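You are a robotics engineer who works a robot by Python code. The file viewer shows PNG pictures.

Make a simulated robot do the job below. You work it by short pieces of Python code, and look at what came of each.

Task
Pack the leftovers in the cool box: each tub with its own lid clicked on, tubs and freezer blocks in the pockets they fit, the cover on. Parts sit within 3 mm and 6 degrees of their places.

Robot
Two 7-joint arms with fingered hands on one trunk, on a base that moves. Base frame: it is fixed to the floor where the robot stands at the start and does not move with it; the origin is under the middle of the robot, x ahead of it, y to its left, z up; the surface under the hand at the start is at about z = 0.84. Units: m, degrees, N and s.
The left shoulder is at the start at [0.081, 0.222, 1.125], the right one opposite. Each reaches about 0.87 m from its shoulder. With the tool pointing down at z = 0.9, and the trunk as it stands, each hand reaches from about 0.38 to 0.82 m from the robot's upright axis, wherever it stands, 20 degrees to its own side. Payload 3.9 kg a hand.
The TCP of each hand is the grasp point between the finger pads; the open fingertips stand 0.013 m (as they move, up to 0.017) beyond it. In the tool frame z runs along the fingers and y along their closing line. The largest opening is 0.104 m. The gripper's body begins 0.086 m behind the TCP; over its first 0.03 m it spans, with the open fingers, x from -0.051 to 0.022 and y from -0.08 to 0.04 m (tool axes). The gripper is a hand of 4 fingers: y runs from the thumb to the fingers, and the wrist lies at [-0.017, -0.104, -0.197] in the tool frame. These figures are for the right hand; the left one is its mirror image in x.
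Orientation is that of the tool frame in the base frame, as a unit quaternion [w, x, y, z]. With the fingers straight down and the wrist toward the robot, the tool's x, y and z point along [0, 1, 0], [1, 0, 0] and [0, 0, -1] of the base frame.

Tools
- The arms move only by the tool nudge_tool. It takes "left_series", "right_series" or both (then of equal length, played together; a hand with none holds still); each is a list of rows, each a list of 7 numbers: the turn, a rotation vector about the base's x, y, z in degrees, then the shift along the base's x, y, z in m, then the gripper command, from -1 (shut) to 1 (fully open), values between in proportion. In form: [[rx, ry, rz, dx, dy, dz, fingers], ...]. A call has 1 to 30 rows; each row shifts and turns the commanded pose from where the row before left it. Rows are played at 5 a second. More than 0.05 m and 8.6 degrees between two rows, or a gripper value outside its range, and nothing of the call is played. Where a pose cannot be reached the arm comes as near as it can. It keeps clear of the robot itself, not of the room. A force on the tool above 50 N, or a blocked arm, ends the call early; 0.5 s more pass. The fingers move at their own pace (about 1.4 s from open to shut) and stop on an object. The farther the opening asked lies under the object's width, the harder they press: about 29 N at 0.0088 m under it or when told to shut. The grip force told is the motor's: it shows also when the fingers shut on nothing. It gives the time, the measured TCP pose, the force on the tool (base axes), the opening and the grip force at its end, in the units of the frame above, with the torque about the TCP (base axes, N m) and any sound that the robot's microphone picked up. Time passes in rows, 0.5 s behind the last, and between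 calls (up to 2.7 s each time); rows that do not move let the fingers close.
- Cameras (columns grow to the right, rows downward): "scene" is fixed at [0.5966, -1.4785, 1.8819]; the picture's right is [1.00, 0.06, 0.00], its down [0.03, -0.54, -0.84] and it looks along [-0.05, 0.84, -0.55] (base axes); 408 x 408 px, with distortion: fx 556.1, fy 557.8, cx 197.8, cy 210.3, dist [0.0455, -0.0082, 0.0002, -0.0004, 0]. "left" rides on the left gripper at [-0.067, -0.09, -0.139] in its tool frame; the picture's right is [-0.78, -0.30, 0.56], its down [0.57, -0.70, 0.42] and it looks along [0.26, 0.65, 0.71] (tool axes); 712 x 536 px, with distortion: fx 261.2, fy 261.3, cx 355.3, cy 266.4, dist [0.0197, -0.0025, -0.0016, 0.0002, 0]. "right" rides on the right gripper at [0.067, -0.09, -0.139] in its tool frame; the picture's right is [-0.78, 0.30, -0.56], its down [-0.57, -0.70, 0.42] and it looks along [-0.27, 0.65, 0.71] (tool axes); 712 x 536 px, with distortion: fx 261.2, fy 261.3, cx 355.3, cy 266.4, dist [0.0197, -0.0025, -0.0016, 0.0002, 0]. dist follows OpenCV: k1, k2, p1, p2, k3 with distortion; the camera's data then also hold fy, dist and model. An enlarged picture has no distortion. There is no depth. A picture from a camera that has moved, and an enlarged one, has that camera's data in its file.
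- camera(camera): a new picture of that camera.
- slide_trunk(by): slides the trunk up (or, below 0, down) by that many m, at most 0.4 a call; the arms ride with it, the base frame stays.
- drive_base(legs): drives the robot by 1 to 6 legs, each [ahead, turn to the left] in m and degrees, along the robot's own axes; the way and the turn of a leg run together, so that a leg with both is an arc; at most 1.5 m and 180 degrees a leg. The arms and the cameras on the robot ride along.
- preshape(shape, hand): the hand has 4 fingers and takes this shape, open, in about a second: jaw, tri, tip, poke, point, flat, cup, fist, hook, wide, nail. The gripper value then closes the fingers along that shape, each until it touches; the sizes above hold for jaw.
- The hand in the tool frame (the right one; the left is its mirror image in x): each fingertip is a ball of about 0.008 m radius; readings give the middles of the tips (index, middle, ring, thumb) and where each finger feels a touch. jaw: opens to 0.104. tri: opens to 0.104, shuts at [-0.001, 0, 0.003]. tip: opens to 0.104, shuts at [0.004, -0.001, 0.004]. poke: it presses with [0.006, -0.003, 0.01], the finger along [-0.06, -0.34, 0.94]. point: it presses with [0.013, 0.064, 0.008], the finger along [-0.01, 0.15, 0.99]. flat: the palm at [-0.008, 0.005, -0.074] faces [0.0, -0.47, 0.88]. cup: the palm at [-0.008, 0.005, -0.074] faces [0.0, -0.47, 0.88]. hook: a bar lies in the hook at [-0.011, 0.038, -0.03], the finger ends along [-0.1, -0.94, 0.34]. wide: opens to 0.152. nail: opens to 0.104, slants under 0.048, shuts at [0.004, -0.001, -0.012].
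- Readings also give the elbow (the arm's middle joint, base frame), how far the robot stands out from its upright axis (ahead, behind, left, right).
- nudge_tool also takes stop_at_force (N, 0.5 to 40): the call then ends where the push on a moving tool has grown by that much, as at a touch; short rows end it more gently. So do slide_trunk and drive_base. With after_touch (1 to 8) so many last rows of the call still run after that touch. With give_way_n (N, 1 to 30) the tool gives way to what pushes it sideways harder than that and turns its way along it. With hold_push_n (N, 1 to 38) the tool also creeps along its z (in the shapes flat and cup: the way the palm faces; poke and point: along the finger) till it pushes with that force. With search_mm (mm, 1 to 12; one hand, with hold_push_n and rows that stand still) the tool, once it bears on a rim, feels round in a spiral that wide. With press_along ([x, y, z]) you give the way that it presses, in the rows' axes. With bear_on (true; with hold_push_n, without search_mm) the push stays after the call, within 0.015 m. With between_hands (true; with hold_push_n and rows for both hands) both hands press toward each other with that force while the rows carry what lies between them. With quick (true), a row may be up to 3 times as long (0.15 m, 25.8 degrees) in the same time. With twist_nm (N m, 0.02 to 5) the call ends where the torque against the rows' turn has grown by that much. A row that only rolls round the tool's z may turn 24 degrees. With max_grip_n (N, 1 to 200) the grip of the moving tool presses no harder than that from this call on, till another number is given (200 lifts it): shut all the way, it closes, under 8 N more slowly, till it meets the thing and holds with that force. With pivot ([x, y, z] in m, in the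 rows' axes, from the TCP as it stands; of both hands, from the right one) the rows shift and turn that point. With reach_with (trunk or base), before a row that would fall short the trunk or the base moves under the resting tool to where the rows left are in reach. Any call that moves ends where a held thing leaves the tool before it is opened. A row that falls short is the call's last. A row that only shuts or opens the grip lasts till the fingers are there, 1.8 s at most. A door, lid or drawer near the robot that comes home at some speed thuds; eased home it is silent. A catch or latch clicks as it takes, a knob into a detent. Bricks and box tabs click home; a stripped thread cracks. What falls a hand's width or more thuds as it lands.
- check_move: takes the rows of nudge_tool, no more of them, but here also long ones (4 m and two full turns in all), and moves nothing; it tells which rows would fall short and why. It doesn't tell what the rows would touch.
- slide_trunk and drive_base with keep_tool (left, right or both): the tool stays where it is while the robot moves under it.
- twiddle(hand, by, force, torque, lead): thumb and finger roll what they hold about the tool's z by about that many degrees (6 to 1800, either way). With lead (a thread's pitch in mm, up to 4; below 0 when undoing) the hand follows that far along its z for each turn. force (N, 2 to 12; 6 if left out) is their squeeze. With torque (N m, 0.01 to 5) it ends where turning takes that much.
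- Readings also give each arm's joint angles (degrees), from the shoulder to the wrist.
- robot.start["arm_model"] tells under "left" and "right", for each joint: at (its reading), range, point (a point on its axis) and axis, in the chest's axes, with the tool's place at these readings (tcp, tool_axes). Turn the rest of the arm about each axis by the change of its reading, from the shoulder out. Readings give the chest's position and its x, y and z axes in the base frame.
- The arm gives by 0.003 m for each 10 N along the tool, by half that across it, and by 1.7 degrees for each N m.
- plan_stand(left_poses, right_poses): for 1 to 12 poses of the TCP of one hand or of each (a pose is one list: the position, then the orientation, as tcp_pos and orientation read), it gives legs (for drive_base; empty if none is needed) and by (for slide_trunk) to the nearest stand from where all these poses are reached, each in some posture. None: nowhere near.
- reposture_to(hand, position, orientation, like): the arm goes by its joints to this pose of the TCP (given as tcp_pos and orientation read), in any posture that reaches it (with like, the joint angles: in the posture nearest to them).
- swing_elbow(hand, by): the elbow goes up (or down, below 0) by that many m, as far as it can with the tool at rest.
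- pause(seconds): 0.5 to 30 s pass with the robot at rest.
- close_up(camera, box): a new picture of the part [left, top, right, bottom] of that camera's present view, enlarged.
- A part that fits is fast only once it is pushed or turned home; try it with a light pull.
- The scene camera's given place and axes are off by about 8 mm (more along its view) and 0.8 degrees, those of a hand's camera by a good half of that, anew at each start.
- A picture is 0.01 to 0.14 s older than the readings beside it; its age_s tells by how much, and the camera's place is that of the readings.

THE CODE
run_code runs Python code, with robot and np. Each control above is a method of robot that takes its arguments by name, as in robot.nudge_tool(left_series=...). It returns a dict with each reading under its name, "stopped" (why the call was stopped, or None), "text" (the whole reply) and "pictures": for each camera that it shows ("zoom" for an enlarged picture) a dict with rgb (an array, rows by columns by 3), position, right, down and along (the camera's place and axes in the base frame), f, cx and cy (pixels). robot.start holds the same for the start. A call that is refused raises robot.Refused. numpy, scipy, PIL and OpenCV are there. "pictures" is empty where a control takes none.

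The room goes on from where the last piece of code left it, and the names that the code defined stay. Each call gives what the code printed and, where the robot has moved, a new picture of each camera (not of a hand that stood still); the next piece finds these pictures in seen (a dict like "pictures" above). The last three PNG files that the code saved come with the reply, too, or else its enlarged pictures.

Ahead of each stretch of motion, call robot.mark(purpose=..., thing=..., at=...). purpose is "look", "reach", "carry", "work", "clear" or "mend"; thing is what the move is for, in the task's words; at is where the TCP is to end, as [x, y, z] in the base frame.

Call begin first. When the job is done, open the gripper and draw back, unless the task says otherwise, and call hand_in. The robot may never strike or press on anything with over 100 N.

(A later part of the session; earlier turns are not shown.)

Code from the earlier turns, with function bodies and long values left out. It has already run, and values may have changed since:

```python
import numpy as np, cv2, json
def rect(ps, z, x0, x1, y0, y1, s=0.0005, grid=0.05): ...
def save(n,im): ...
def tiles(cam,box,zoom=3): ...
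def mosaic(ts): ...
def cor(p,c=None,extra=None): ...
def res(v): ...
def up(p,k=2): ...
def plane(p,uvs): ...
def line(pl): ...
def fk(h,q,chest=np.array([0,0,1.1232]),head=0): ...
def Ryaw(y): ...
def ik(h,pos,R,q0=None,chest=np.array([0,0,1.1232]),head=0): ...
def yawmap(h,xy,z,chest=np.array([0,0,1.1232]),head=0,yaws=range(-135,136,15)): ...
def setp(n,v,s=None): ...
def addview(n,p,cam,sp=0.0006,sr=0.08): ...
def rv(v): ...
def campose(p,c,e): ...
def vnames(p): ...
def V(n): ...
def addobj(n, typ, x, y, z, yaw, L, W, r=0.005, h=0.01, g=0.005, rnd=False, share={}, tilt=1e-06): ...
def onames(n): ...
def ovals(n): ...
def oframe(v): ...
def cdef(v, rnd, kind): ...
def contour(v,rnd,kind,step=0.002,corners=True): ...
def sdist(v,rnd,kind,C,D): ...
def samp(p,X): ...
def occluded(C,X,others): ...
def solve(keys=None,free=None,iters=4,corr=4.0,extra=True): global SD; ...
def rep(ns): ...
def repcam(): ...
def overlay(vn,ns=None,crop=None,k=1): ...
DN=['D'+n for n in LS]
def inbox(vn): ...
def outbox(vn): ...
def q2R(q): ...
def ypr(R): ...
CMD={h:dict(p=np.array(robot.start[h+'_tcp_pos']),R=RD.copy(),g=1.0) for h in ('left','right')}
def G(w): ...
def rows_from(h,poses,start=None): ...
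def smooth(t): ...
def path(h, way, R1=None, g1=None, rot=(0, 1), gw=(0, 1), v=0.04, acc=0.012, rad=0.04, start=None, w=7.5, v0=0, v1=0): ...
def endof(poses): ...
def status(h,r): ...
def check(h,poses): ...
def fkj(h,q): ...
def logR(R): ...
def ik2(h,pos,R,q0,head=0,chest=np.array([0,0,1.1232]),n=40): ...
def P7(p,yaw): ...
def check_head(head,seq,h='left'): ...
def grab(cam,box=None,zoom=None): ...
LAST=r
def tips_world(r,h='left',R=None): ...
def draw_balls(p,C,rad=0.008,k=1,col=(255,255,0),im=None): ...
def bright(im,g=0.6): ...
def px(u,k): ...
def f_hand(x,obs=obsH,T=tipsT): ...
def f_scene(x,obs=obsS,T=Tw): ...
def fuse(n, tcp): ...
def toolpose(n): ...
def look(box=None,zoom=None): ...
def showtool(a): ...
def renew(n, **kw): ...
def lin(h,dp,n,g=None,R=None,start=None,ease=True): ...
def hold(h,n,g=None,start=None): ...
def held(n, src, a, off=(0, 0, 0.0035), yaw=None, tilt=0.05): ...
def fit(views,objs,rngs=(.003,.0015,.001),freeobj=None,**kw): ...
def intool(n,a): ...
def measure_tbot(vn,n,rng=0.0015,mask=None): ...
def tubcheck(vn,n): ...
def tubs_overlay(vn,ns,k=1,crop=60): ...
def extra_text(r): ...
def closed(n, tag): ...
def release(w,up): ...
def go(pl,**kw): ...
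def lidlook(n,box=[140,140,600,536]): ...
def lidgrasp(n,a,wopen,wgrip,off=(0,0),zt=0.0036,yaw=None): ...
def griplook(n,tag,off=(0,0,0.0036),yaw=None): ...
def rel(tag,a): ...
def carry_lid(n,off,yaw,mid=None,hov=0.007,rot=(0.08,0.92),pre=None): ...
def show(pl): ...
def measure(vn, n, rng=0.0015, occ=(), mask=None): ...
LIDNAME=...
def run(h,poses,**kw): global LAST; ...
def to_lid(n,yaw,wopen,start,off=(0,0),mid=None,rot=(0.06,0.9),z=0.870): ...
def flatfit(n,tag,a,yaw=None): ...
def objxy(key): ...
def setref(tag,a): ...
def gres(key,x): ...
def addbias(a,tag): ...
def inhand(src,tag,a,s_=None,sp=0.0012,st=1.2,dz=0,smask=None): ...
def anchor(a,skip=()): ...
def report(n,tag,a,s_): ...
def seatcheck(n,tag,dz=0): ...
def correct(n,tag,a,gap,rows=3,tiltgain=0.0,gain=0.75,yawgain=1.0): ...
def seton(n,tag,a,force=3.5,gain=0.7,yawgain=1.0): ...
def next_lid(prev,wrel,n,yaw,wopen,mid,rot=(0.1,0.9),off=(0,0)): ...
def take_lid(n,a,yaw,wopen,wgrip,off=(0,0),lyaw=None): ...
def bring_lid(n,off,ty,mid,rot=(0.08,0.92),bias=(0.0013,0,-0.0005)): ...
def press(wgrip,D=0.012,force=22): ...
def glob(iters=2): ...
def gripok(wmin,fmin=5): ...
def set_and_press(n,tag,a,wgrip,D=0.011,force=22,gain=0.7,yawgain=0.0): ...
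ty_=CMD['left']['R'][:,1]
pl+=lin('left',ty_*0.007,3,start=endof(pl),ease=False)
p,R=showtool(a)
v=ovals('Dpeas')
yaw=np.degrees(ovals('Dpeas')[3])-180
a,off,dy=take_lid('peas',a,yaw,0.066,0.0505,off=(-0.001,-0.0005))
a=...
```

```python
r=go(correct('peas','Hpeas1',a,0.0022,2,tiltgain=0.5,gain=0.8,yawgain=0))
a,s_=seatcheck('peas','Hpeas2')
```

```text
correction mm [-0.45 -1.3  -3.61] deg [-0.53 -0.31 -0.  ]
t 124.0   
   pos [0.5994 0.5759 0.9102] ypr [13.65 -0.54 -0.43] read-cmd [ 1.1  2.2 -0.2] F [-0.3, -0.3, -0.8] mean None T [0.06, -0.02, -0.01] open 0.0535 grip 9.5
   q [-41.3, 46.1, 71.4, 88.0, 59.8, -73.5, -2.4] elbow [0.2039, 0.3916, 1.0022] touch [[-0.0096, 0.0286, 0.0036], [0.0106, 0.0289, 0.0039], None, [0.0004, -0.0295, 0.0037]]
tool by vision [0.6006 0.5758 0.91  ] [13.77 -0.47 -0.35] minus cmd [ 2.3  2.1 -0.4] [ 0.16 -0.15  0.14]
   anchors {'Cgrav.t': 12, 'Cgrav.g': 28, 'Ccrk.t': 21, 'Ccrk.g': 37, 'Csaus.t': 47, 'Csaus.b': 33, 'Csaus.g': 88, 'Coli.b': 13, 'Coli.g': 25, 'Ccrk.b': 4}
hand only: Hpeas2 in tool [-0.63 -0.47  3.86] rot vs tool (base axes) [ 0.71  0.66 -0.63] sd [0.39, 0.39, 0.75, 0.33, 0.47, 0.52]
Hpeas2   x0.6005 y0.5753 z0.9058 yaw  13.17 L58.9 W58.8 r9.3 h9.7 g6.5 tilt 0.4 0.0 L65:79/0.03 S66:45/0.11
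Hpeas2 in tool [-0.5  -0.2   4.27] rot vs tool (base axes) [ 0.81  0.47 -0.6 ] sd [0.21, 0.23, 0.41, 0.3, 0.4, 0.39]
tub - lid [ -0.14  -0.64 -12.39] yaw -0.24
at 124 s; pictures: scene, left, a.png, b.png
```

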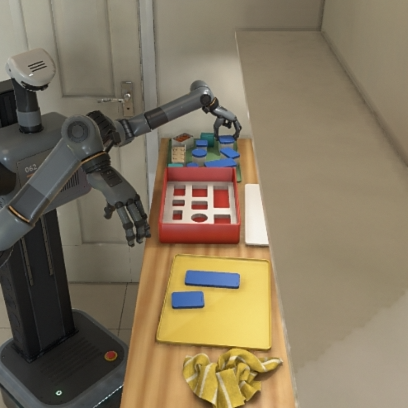

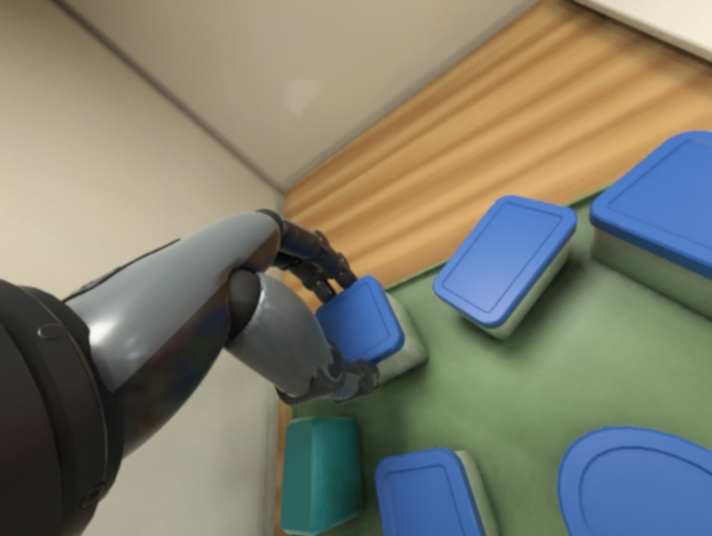

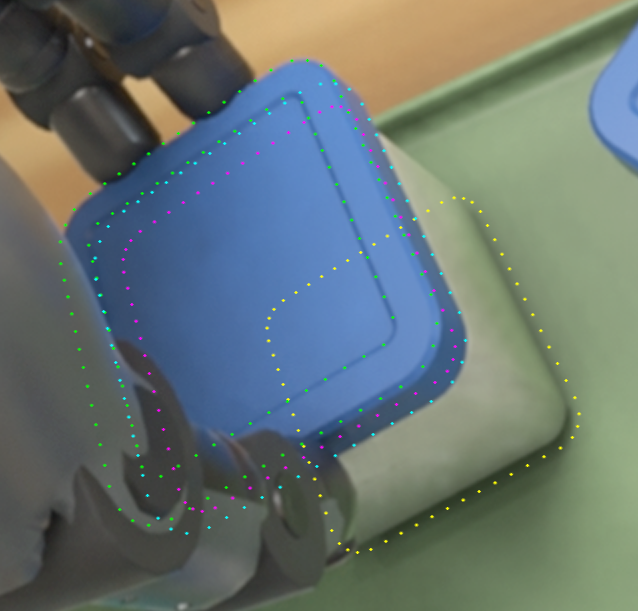

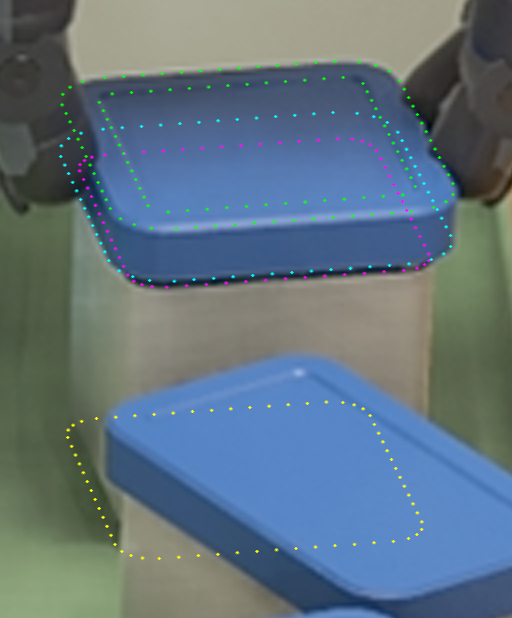

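```python
a,s_=set_and_press('peas','Hpeas2',a,0.0445,D=0.0125,gain=0.9)
```

```text
correction mm [-0.13 -0.58 -0.8 ] deg [0. 0. 0.]
t 126.4   
   pos [0.6002 0.5734 0.9009] ypr [13.56 -0.38 -0.44] read-cmd [2.  0.3 1. ] F [-1.1, -0.1, 1.7] mean None T [-0.02, 0.04, 0.03] open 0.0535 grip 9.7
   q [-40.8, 45.3, 70.4, 88.1, 59.2, -72.6, -2.4] elbow [0.2042, 0.3926, 0.998] touch [[-0.0101, 0.0291, 0.0039], [0.01, 0.0289, 0.0025], None, [0.0, -0.0295, 0.0035]]
tool by vision [0.6006 0.5741 0.9007] [13.76 -0.46 -0.39] minus cmd [2.4 1.  0.8] [ 0.18 -0.19  0.13]
   anchors {'Cgrav.t': 12, 'Cgrav.g': 26, 'Ccrk.t': 23, 'Ccrk.b': 6, 'Ccrk.g': 37, 'Csaus.t': 47, 'Csaus.b': 39, 'Csaus.g': 88, 'Coli.b': 13, 'Coli.g': 23}
hand only: Hpeas2s in tool [-0.83 -0.31  3.76] rot vs tool (base axes) [ 0.46  0.28 -0.05] sd [0.39, 0.39, 0.75, 0.34, 0.48, 0.52]
Hpeas2s  x0.6006 y0.5732 z0.8968 yaw  13.75 L58.9 W58.8 r9.3 h9.7 g6.5 tilt 0.2 -0.3 L67:78/0.04 S68:40/0.15
Hpeas2s in tool [-0.77 -0.18  3.96] rot vs tool (base axes) [ 0.52  0.19 -0.01] sd [0.23, 0.25, 0.44, 0.31, 0.41, 0.41]
tub - lid [-0.24  1.38 -3.39] yaw -0.82
t 128.9   HEARD snap
   pos [0.6    0.5725 0.8962] ypr [13.65 -0.21 -1.04] read-cmd [ 1.8 -0.6  8.8] F [-0.6, 0.3, 16.6] mean None T [-0.02, 0.04, -0.03] open 0.0505 grip 20.1
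   q [-40.4, 44.9, 69.9, 87.9, 58.8, -71.5, -2.9] elbow [0.2007, 0.3905, 0.9963] touch [[-0.0103, 0.0297, 0.004], [0.0118, 0.0293, 0.0029], None, [0.0012, -0.0293, 0.0029]]
tool by vision [0.6004 0.574  0.8969] [13.76 -0.19 -0.83] minus cmd [2.3 0.9 9.5] [ 0.54 -0.55  0.13]
   anchors {'Cgrav.t': 13, 'Cgrav.g': 25, 'Ccrk.t': 23, 'Ccrk.b': 6, 'Ccrk.g': 37, 'Csaus.t': 46, 'Csaus.b': 40, 'Csaus.g': 88, 'Coli.b': 11, 'Coli.g': 23}
hand only: Hpeas2p in tool [-0.07  0.28  2.25] rot vs tool (base axes) [ 0.04  0.32 -0.89] sd [0.42, 0.42, 0.77, 0.35, 0.49, 0.55]
Hpeas2p  x0.6011 y0.5744 z0.8940 yaw  12.97 L58.9 W58.8 r9.3 h9.7 g6.5 tilt 0.6 -0.7 L69:63/0.05 S70:38/0.28
Hpeas2p in tool [0.23 0.69 2.92] rot vs tool (base axes) [ 0.58  0.2  -0.78] sd [0.21, 0.22, 0.38, 0.33, 0.4, 0.45]
tub - lid [-0.7   0.27 -0.6 ] yaw -0.04
at 129 s; pictures: scene, left, a.png, b.png
```

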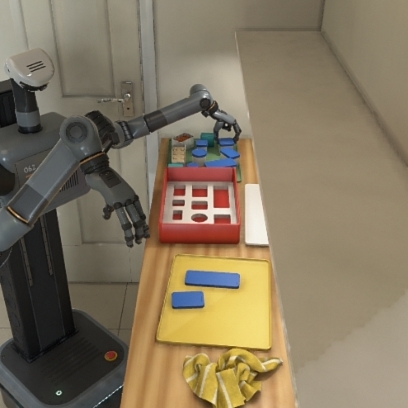

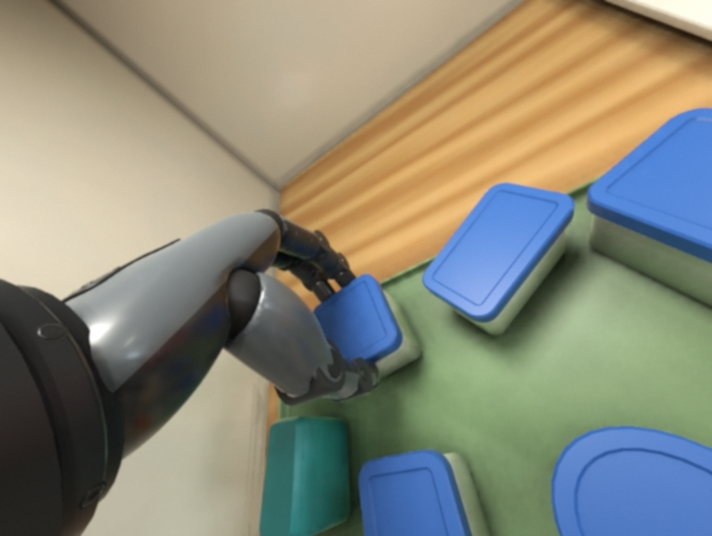

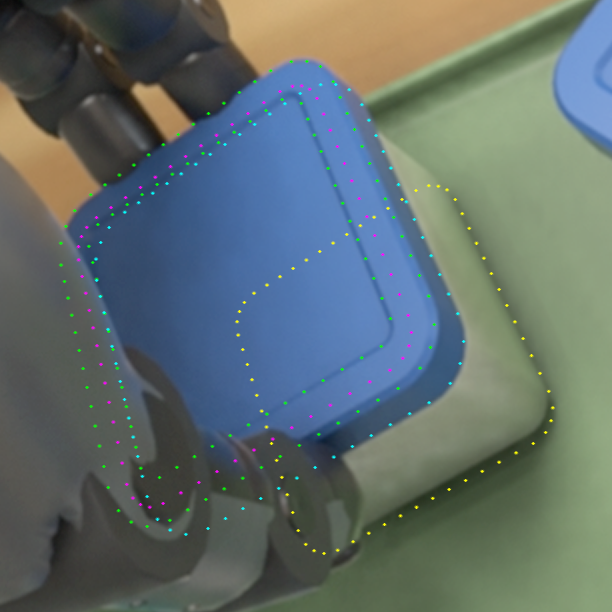

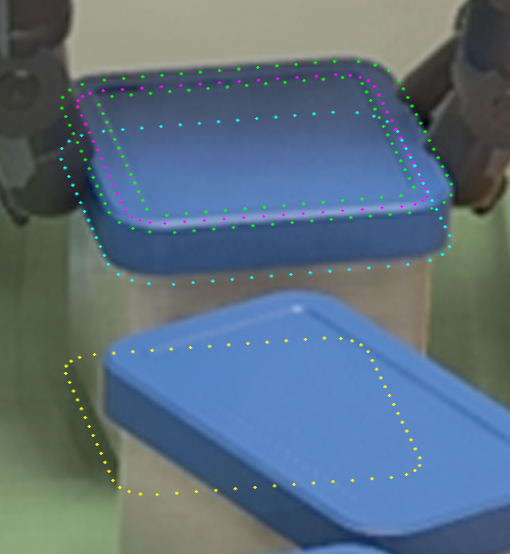

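```python
closed('peas','Hpeas2p'); setp('Cpeas.z',0.896,.002)
yaw=np.degrees(ovals('Ddump')[3])-180; print(yaw)
a=next_lid('peas',0.067,'dump',yaw,0.070,[(0.635,0.3,0.962),(0.61,-0.05,0.962)],rot=(0.06,0.85)) or a
```

```text
-92.12125588626448
min wrist dist 0.387 24
t 130.5   
   pos [0.6002 0.5741 0.8961] ypr [13.65 -0.38 -0.44] read-cmd [ 2.   1.  -1.3] F [0.0, -0.1, 0.4] mean None T [-0.01, 0.0, -0.01] open 0.0674 grip 0.0
   q [-40.6, 45.0, 70.2, 88.0, 59.1, -72.2, -2.7] elbow [0.2037, 0.3922, 0.994] touch None
t 135.8   
   pos [ 0.5772 -0.2407  0.8694] ypr [-92.29   0.    -0.23] read-cmd [ 1.9  2.1 -0.6] F [-1.0, -0.4, 0.4] mean None T [0.0, -0.05, 0.0] open 0.069 grip 0.1
   q [34.6, 55.1, -30.0, 106.4, 73.4, -66.8, -11.3] elbow [0.4586, 0.1834, 1.0048] touch None
tool by vision [ 0.5766 -0.2423  0.8699] [-9.234e+01  5.000e-02 -1.000e-01] minus cmd [ 1.3  0.6 -0.1] [-0.11 -0.05 -0.21]
Ddump in tool [-1.3  0.6 17.2]
Ddump    x0.5753 y-0.2428 z0.8528 yaw  87.88 L155.8 W59.0 r9.3 h9.7 g6.5  L51:131/0.02 L60:182/0.11 L61:180/0.10 L62:172/0.10 L71:189/0.10
at 136 s; pictures: scene, left, a.png
```

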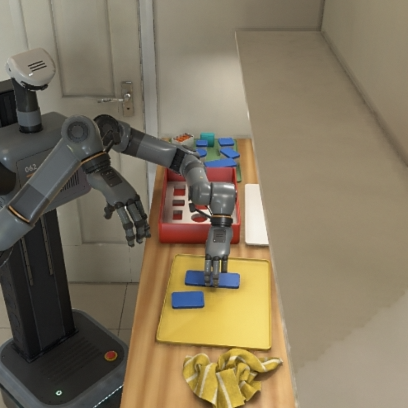

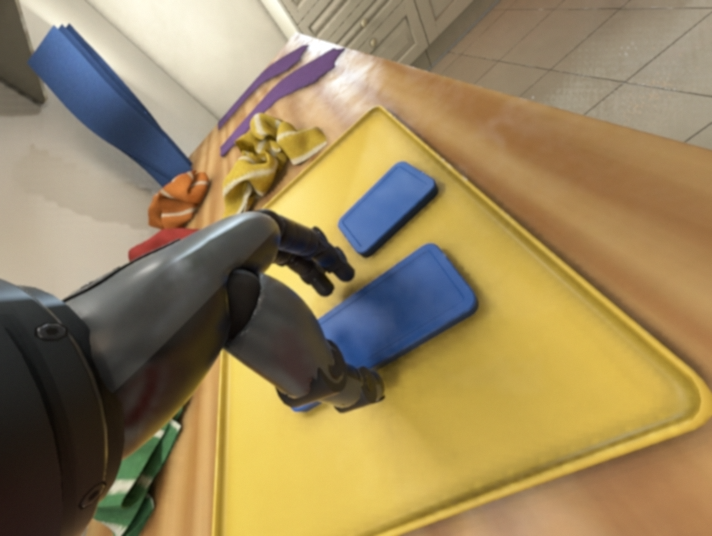

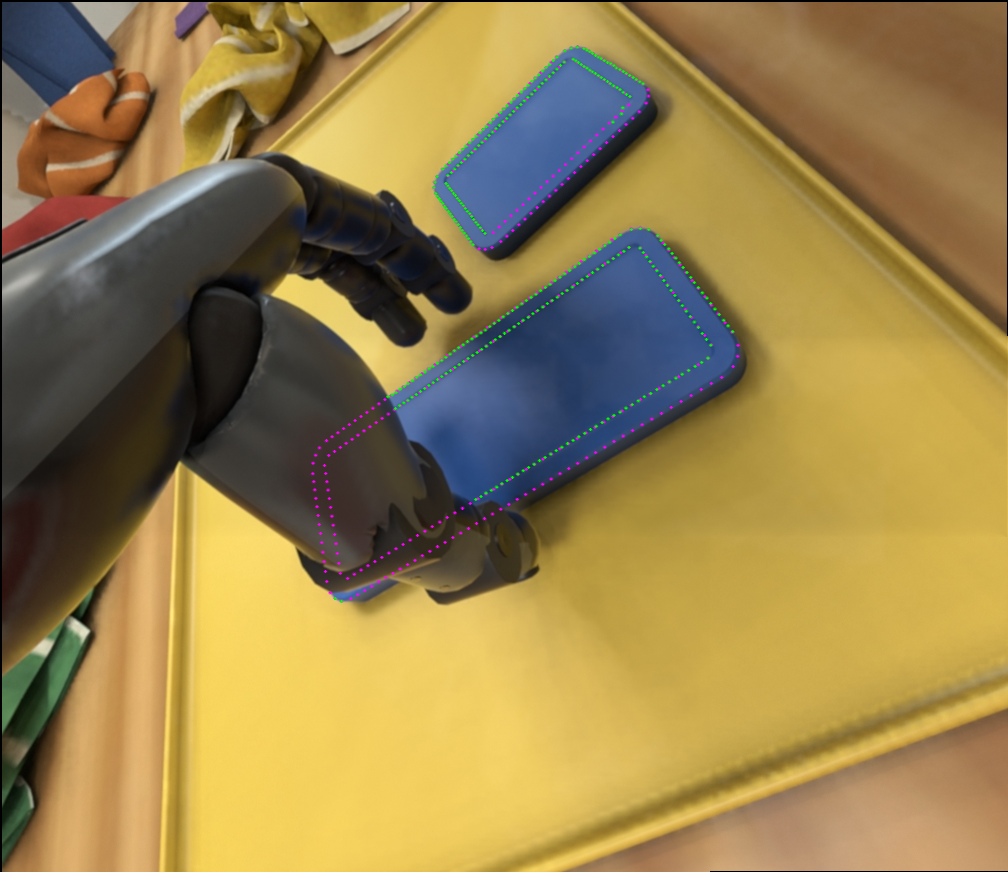

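```python
a,off,dy=take_lid('dump',a,yaw,0.066,0.0503)
if gripok(0.05):
    ty=np.degrees(ovals('Tdump')[3])-dy
    a,s_=bring_lid('dump',off,ty,[(0.63,0.02,0.962),(0.59,0.33,0.962)],bias=(0.0018,0.0004,-0.0005),rot=(0.1,0.93))
```

```text
shift mm [ -1.3  -0.6 -13.4]
t 137.8   
   pos [ 0.5767 -0.2427  0.8564] ypr [-92.18   0.12  -0.11] read-cmd [ 2.7  0.7 -0.2] F [0.6, 0.3, 1.0] mean [-0.03, 0.35, 0.66] T [0.03, 0.04, 0.0] open 0.0523 grip 11.7
   q [33.8, 54.5, -30.8, 105.8, 72.4, -65.7, -11.9] elbow [0.4578, 0.1824, 0.998] touch [[-0.0105, 0.0302, 0.0039], [0.0113, 0.0302, 0.0039], None, [0.0001, -0.0305, 0.003]]
tool by vision [ 0.5762 -0.2428  0.8568] [-9.23e+01  9.00e-02 -7.00e-02] minus cmd [2.2 0.6 0.1] [-0.14 -0.12 -0.33]
Hdump0f  x0.5754 y-0.2425 z0.8528 yaw -92.56 L155.8 W59.0 r9.3 h9.7 g6.5  L72:240/0.10
Hdump0f in tool [-0.82 -0.03  4.14] rot vs tool (base axes) [ 0.09  0.1  -0.25] sd [0.14, 0.21, 0.0, 0.13, 0.0, 0.0]
grip ok
min wrist dist 0.351 24
t 143.0   
   pos [0.4175 0.4562 0.9121] ypr [ 5.11 -0.09 -0.24] read-cmd [ 2.1 -1.  -2.2] F [0.7, -0.4, -1.5] mean None T [-0.03, 0.0, 0.04] open 0.053 grip 9.5
   q [-46.5, 8.1, 84.2, 134.1, 65.9, -87.9, -8.6] elbow [0.0539, 0.3014, 0.9329] touch [[-0.0095, 0.0294, 0.0037], [0.011, 0.0291, 0.0041], None, [0.0011, -0.0296, 0.0034]]
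tool by vision [0.4172 0.4572 0.9131] [ 5.2  -0.18 -0.  ] minus cmd [ 1.8 -0.  -1.2] [-0.18 -0.02 -0.32]
   anchors {'Tcar.r': 82, 'Cgrav.t': 6, 'Cgrav.b': 15, 'Cgrav.g': 27, 'Cberr.t': 8, 'Cberr.b': 8, 'Cberr.g': 51, 'Ccrk.t': 71, 'Ccrk.b': 50, 'Ccrk.g': 96, 'Csaus.t': 50, 'Csaus.b': 10, 'Csaus.g': 19, 'Coli.b': 6, 'Pdump.t': 9, 'Pcar.t': 38, 'Psaus.t': 34}
hand only: Hdump1 in tool [-0.59 -0.3   5.05] rot vs tool (base axes) [-0.19 -0.22 -0.23] sd [0.3, 0.07, 0.53, 0.23, 0.34, 0.38]
Hdump1   x0.4165 y0.4566 z0.9087 yaw   5.06 L155.8 W59.0 r9.3 h9.7 g6.5 tilt -0.3 0.2 L73:241/0.04 S74:112/0.19
Hdump1 in tool [-0.57 -0.68  4.36] rot vs tool (base axes) [-0.09  0.24 -0.14] sd [0.1, 0.07, 0.19, 0.11, 0.17, 0.23]
tub - lid [  0.72   0.27 -15.34] yaw 0.21
at 143 s; pictures: scene, left, a.png, b.png
```

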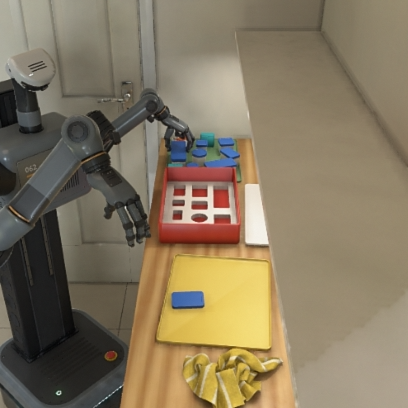

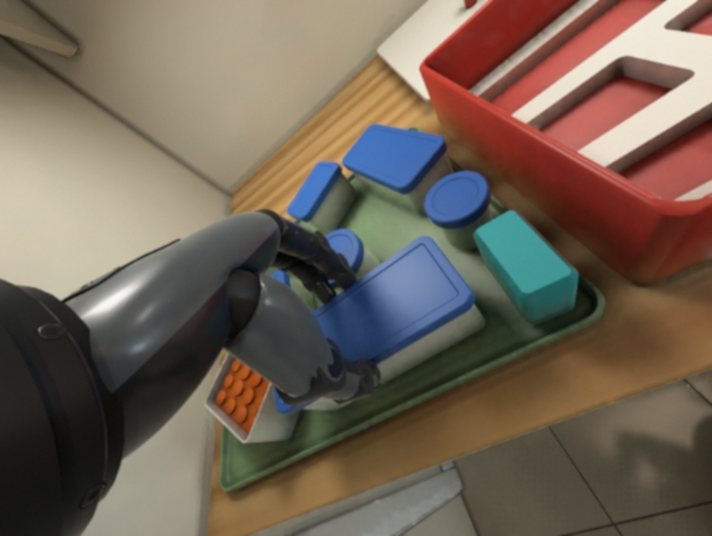

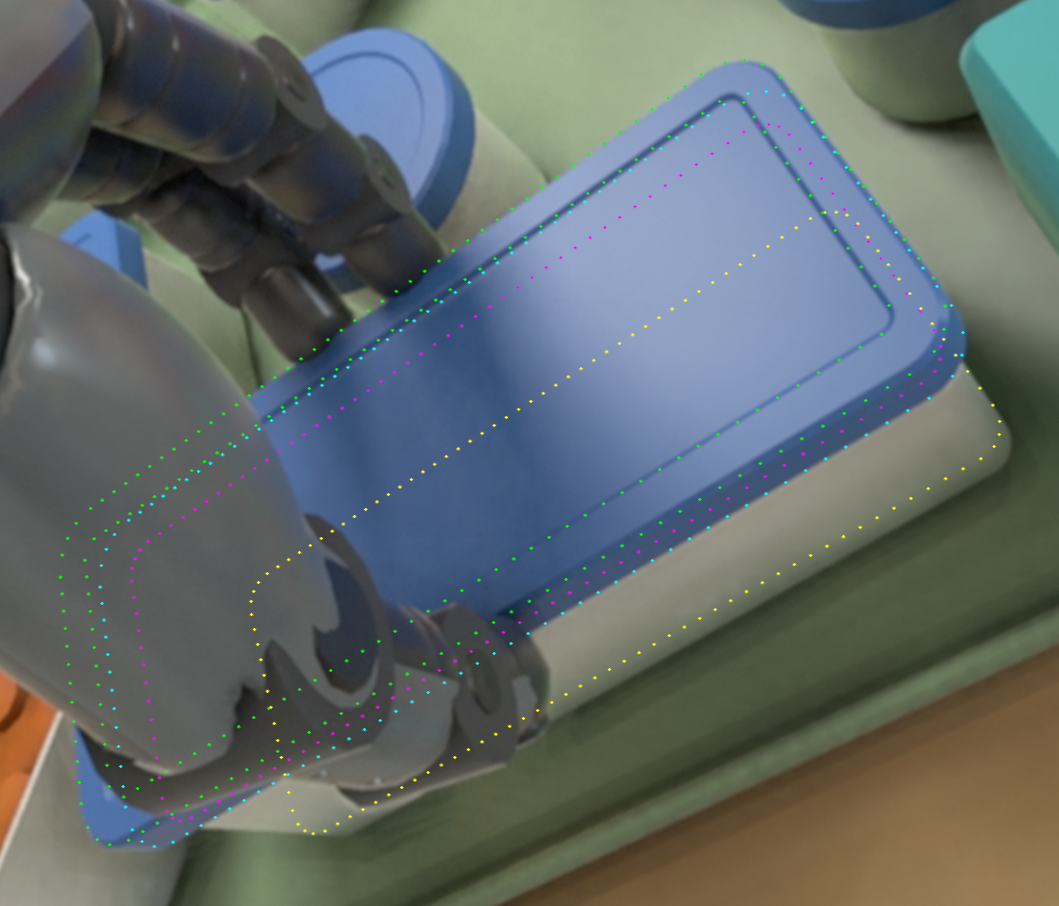

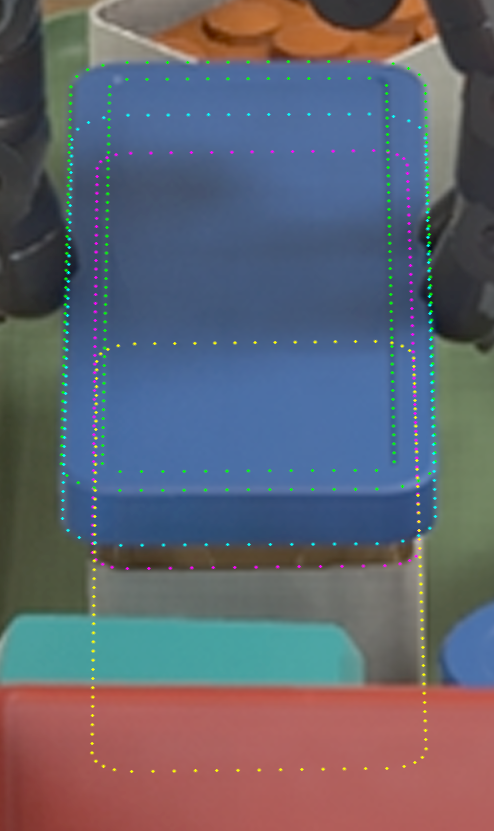

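```python
a,s_=set_and_press('dump','Hdump1',a,0.0435,D=0.0155,force=28,gain=0.6,yawgain=0.7)
```

```text
correction mm [ 0.43  0.16 -0.8 ] deg [0.   0.   0.15]
t 145.9   
   pos [0.4176 0.4585 0.9006] ypr [ 5.75 -0.02 -0.32] read-cmd [ 1.8  1.1 -0.3] F [0.4, 0.3, 2.0] mean None T [0.01, -0.03, -0.03] open 0.053 grip 9.1
   q [-45.9, 6.9, 82.6, 133.7, 63.9, -86.6, -9.2] elbow [0.0487, 0.2952, 0.9295] touch [[-0.0094, 0.0292, 0.0036], [0.0111, 0.0297, 0.0036], None, [0.0006, -0.0298, 0.003]]
tool by vision [0.4182 0.4578 0.901 ] [ 5.68 -0.17 -0.09] minus cmd [2.4 0.4 0.1] [-0.16 -0.11  0.01]
   anchors {'Tcar.r': 68, 'Cgrav.t': 5, 'Cgrav.b': 14, 'Cgrav.g': 26, 'Cberr.t': 12, 'Cberr.b': 9, 'Cberr.g': 49, 'Ccrk.t': 75, 'Ccrk.b': 51, 'Ccrk.g': 96, 'Csaus.t': 43, 'Csaus.b': 12, 'Csaus.g': 8, 'Coli.b': 4, 'Pcar.t': 21, 'Psaus.t': 23}
hand only: Hdump1s in tool [-0.53 -0.3   4.68] rot vs tool (base axes) [-0.02 -0.56 -0.31] sd [0.3, 0.07, 0.53, 0.23, 0.34, 0.38]
Hdump1s  x0.4176 y0.4572 z0.8969 yaw   5.58 L155.8 W59.0 r9.3 h9.7 g6.5 tilt 0.1 -0.4 L75:238/0.06 S76:107/0.22
Hdump1s in tool [-0.53 -0.64  4.12] rot vs tool (base axes) [ 0.3  -0.33 -0.09] sd [0.1, 0.07, 0.2, 0.12, 0.19, 0.24]
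tub - lid [-0.36 -0.35 -3.51] yaw -0.31
t 148.1   HEARD snap
   pos [0.4182 0.4571 0.8969] ypr [ 5.67  0.37 -0.75] read-cmd [ 2.4 -0.3 11.5] F [0.5, 0.0, 22.0] mean None T [0.01, -0.02, 0.01] open 0.0504 grip 22.9
   q [-45.7, 6.2, 81.8, 133.6, 62.9, -85.5, -9.9] elbow [0.0478, 0.2919, 0.9292] touch [[-0.0103, 0.0289, 0.004], [0.0111, 0.0283, 0.0029], None, [0.0009, -0.0308, 0.0027]]
tool by vision [0.4178 0.4572 0.8966] [ 5.72  0.31 -0.52] minus cmd [ 1.9 -0.2 11.2] [ 0.36 -0.48  0.05]
   anchors {'Tcar.r': 76, 'Cgrav.t': 5, 'Cgrav.b': 14, 'Cgrav.g': 25, 'Cberr.t': 13, 'Cberr.b': 9, 'Cberr.g': 46, 'Ccrk.t': 75, 'Ccrk.b': 52, 'Ccrk.g': 94, 'Csaus.t': 40, 'Csaus.b': 9, 'Csaus.g': 7, 'Coli.b': 4, 'Pcar.t': 12, 'Psaus.t': 18}
hand only: Hdump1p in tool [-0.46  0.02  1.74] rot vs tool (base axes) [-0.58 -0.37 -0.34] sd [0.31, 0.07, 0.53, 0.23, 0.34, 0.38]
Hdump1p  x0.4174 y0.4568 z0.8956 yaw   5.68 L155.8 W59.0 r9.3 h9.7 g6.5 tilt 0.2 -0.5 L77:226/0.05 S78:106/0.29
Hdump1p in tool [-0.45 -0.45  0.95] rot vs tool (base axes) [-0.21  0.02 -0.04] sd [0.1, 0.07, 0.2, 0.12, 0.19, 0.23]
tub - lid [-0.11  0.06 -2.24] yaw -0.41
at 148 s; pictures: scene, left, a.png, b.png
```

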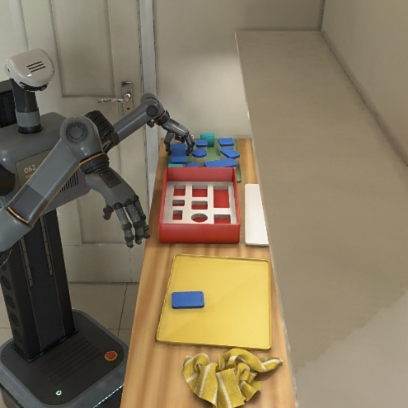

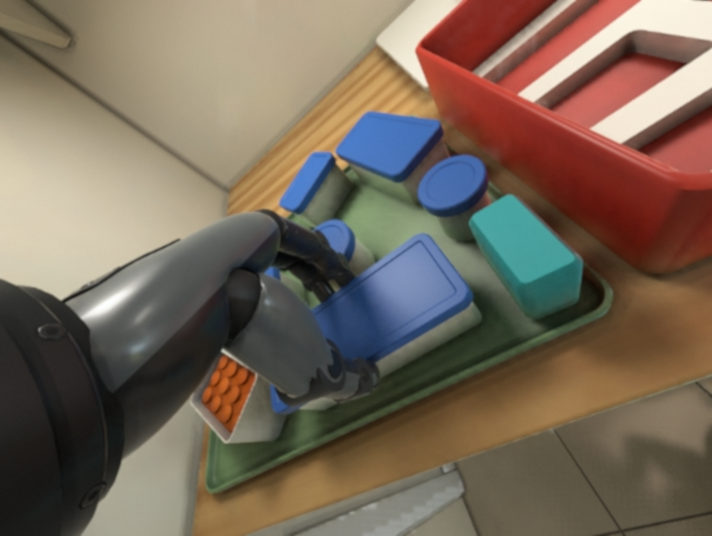

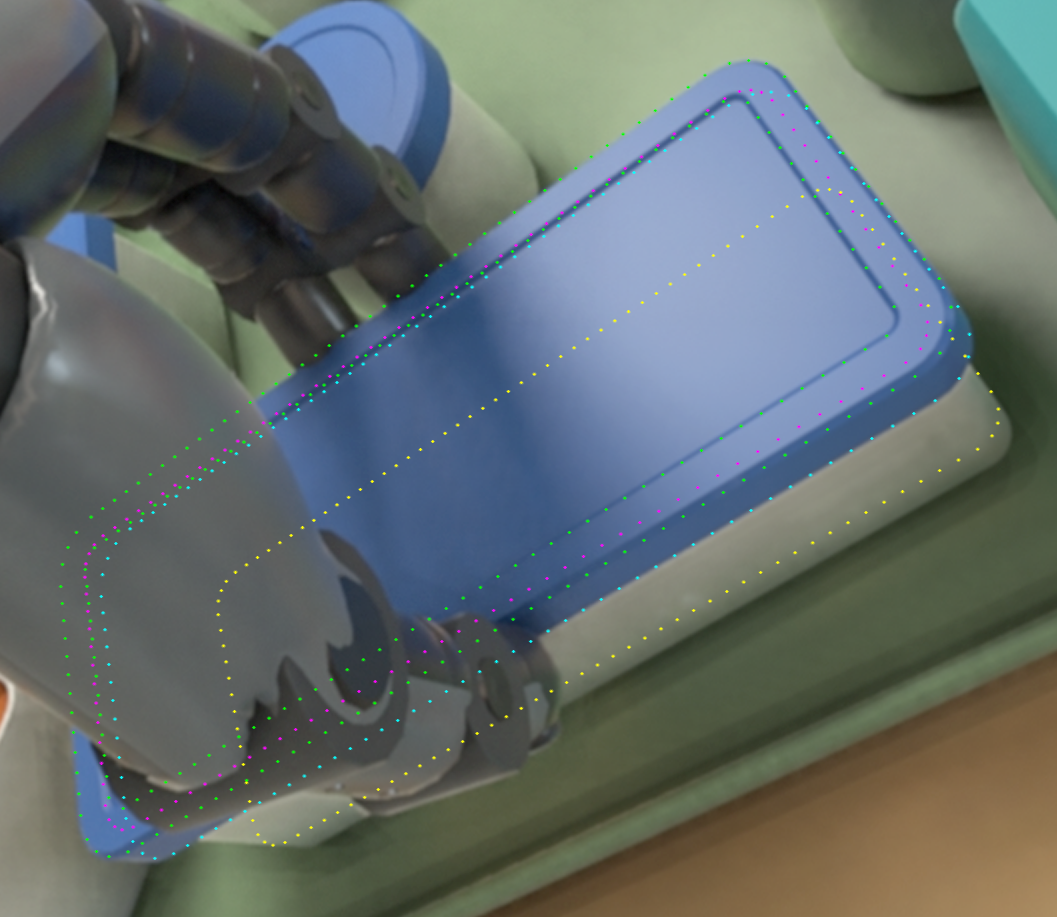

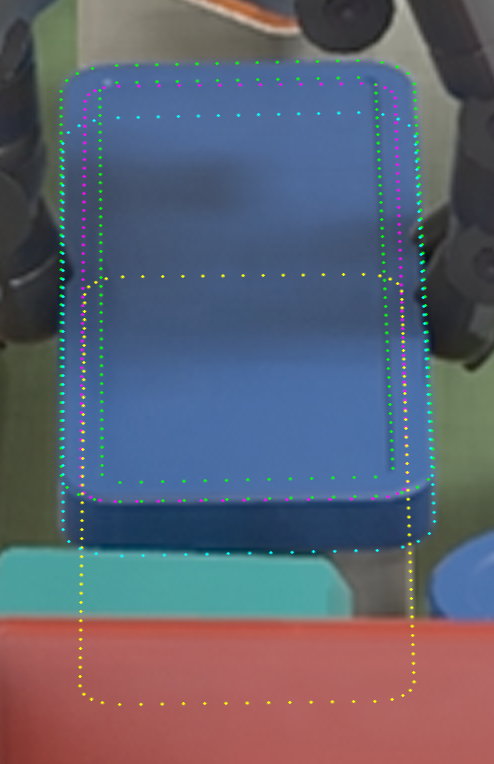

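```python
closed('dump','Hdump1p'); setp('Cdump.z',0.896,.002)
save('b.png',np.hstack([rect(V(n),0.850,0.43,0.57,-0.39,-0.28,s=0.0002,grid=0.01) for n in ('L3','L71')]))
rep(['Dcar']); yaw=np.degrees(ovals('Dcar')[3])-90; print(yaw)
up=toolpose(a)[0][2]-CMD['left']['p'][2]; pl=release(0.063,up); e=endof(pl)
pl2=to_lid('car',yaw,0.097,e,mid=[(0.6,0.32,0.962),(0.66,0.0,0.962),(0.60,-0.2,0.95)],rot=(0.5,0.95),off=(0,-0.007)); show(pl2)
rc=check('left',pl2+lin('left',[0,0,-0.015],1,start=endof(pl2)))
e2=endof(lin('left',[0.01,0,-0.015],1,start=endof(pl2))); t=ovals('Tcar')
way=[(e2['p'][0],e2['p'][1],0.94),(0.63,-0.16,0.962),(0.68,0.1,0.962),(0.58,0.42,0.962),(t[0],t[1],0.955),(t[0],t[1],0.914)]
pl3=path('left',way,Ryaw(51.7),start=e2,rad=[0.06,0.12,0.14,0.14,0.035],v=0.049,acc=0.016,rot=(0.35,0.93)); print(); show(pl3)
rc=check('left',pl2[1::2]+[(e2['p'],e2['R'],e2['g'])]+pl3[1::2]+pl3[-1:])
```

```text
Dcar     x0.5112 y-0.3345 z0.8528 yaw  96.70 L87.9 W58.8 r9.3 h9.7 g6.5  L51:17/0.05 L60:10/0.11 L61:6/0.25 L71:157/0.10 L72:155/0.06
6.695183012778159
[0.416 0.457 0.906] 5.67 wrist dist 0.362
[0.416 0.457 0.93 ] 5.67 wrist dist 0.361
[0.427 0.449 0.953] 5.67 wrist dist 0.358
[0.45  0.432 0.96 ] 5.67 wrist dist 0.351
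[0.485 0.406 0.961] 5.67 wrist dist 0.344
[0.523 0.377 0.961] 5.67 wrist dist 0.341
[0.556 0.343 0.961] 5.67 wrist dist 0.339
[0.583 0.304 0.962] 5.67 wrist dist 0.336
[0.603 0.261 0.962] 5.67 wrist dist 0.331
[0.618 0.216 0.962] 5.67 wrist dist 0.328
[0.628 0.169 0.962] 5.67 wrist dist 0.326
[0.637 0.123 0.962] 5.67 wrist dist 0.329
[0.643 0.076 0.962] 5.69 wrist dist 0.337
[0.646 0.028 0.961] 5.77 wrist dist 0.349
[ 0.645 -0.019  0.96 ] 5.88 wrist dist 0.362
[ 0.638 -0.066  0.958] 6.0 wrist dist 0.376
[ 0.626 -0.112  0.955] 6.13 wrist dist 0.390
[ 0.611 -0.157  0.952] 6.27 wrist dist 0.406
[ 0.593 -0.201  0.947] 6.4 wrist dist 0.424
[ 0.573 -0.243  0.942] 6.52 wrist dist 0.444
[ 0.549 -0.284  0.934] 6.62 wrist dist 0.464
[ 0.53  -0.315  0.925] 6.68 wrist dist 0.482
[ 0.52  -0.33   0.903] 6.7 wrist dist 0.493
[ 0.518 -0.334  0.879] 6.7 wrist dist 0.496
[ 0.518 -0.334  0.87 ] 6.7 wrist dist 0.497
26 rows: every row is in reach
left fingertips at the last pose, as now bent (base frame): [[0.555, -0.339, 0.85], [0.552, -0.318, 0.851], [0.511, -0.304, 0.919], [0.484, -0.337, 0.851]]

[ 0.528 -0.334  0.864] 6.7 wrist dist 0.502
[ 0.528 -0.333  0.889] 6.7 wrist dist 0.500
[ 0.534 -0.324  0.921] 6.7 wrist dist 0.493
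[ 0.547 -0.302  0.941] 6.7 wrist dist 0.479
[ 0.569 -0.265  0.949] 6.7 wrist dist 0.459
[ 0.592 -0.223  0.954] 6.7 wrist dist 0.441
[ 0.613 -0.178  0.958] 6.7 wrist dist 0.422
[ 0.63  -0.133  0.96 ] 6.7 wrist dist 0.406
[ 0.643 -0.086  0.962] 6.7 wrist dist 0.390
[ 0.653 -0.038  0.962] 6.7 wrist dist 0.378
[0.661 0.01  0.962] 8.56 wrist dist 0.369
[0.664 0.058 0.962] 11.21 wrist dist 0.362
[0.663 0.107 0.962] 14.39 wrist dist 0.356
[0.657 0.155 0.962] 18.0 wrist dist 0.351
[0.647 0.203 0.962] 21.92 wrist dist 0.347
[0.633 0.25  0.962] 26.03 wrist dist 0.345
[0.618 0.296 0.962] 30.24 wrist dist 0.347
[0.602 0.342 0.962] 34.41 wrist dist 0.353
[0.582 0.387 0.961] 38.45 wrist dist 0.360
[0.559 0.429 0.961] 42.23 wrist dist 0.369
[0.532 0.47  0.96 ] 45.64 wrist dist 0.379
[0.501 0.508 0.959] 48.57 wrist dist 0.389
[0.469 0.545 0.957] 50.9 wrist dist 0.402
[0.442 0.575 0.956] 51.7 wrist dist 0.418
[0.426 0.593 0.945] 51.7 wrist dist 0.428
[0.422 0.598 0.923] 51.7 wrist dist 0.431
[0.422 0.598 0.914] 51.7 wrist dist 0.431
27 rows: every row is in reach
left fingertips at the last pose, as now bent (base frame): [[0.452, 0.619, 0.909], [0.436, 0.632, 0.91], [0.396, 0.613, 0.978], [0.401, 0.57, 0.91]]
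at 148 s; pictures: scene, b.png
```

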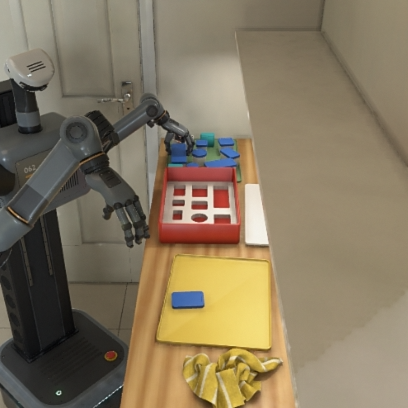

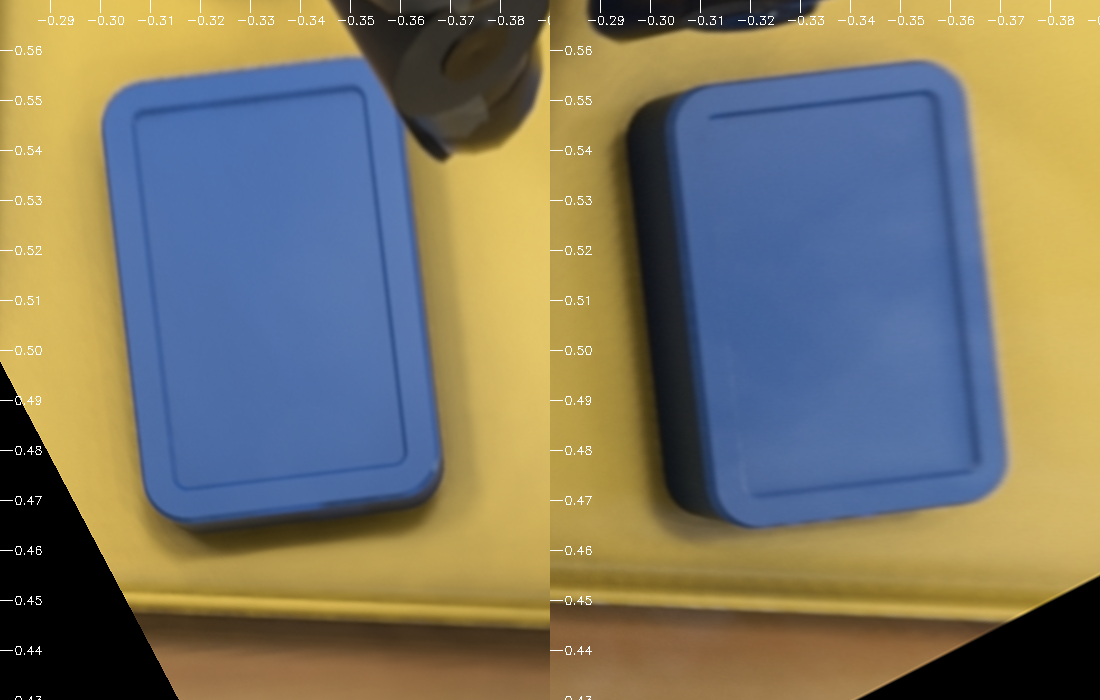

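```python
robot.mark(purpose='clear',thing=LIDNAME['dump'],at=list(e['p'])); r=go(pl)
robot.mark(purpose='reach',thing=LIDNAME['car'],at=[*ovals('Dcar')[:2],0.856]); r=go(pl2)
a,p,R=lidlook('Dcar'); print(LAST['left_fingertips']); print(tips_world(LAST).round(4))
z2=robot.close_up(camera='scene',box=[150,262,218,330])['pictures']['zoom']; save('b.png',bright(up_(z2) if False else cv2.resize(z2['rgb'],None,fx=2,fy=2,interpolation=cv2.INTER_CUBIC),0.7))
```

```text
t 149.7   
   pos [0.4186 0.4575 0.8965] ypr [ 5.68 -0.17 -0.15] read-cmd [ 2.8  0.1 -0.6] F [0.0, -1.0, 0.6] mean None T [0.03, -0.01, -0.01] open 0.0638 grip 0.0
   q [-45.8, 6.5, 82.0, 133.7, 63.5, -86.1, -9.5] elbow [0.0509, 0.2962, 0.9321] touch None
t 155.1   
   pos [ 0.5193 -0.3341  0.8674] ypr [ 6.65 -0.02 -0.32] read-cmd [ 1.2 -0.4 -2.6] F [-0.2, 0.5, 0.5] mean None T [0.03, 0.0, 0.0] open 0.0928 grip 0.1
   q [56.1, 28.8, -58.8, 94.9, 27.1, -110.0, 106.6] elbow [0.449, 0.0089, 1.0047] touch None
tool by vision [ 0.5203 -0.3349  0.8677] [ 6.56 -0.01 -0.21] minus cmd [ 2.2 -1.3 -2.3] [ 0.01 -0.21 -0.13]
Dcar in tool [ 1.5 -9.1 14.8]
Dcar     x0.5112 y-0.3345 z0.8528 yaw  96.70 L87.9 W58.8 r9.3 h9.7 g6.5  L60:10/0.11 L61:6/0.25 L71:157/0.10 L72:155/0.06 L79:98/0.09
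[[-0.0116, 0.052, 0.0041], [0.0108, 0.0561, 0.0037], [0.0303, -0.0078, -0.0536], [-0.0006, -0.0572, 0.0015]]
[[ 0.5723 -0.3396  0.8636]
 [ 0.5738 -0.3169  0.864 ]
 [ 0.5077 -0.3049  0.9209]
 [ 0.4626 -0.3413  0.8656]]
at 155 s; pictures: scene, left, a.png, b.png
```

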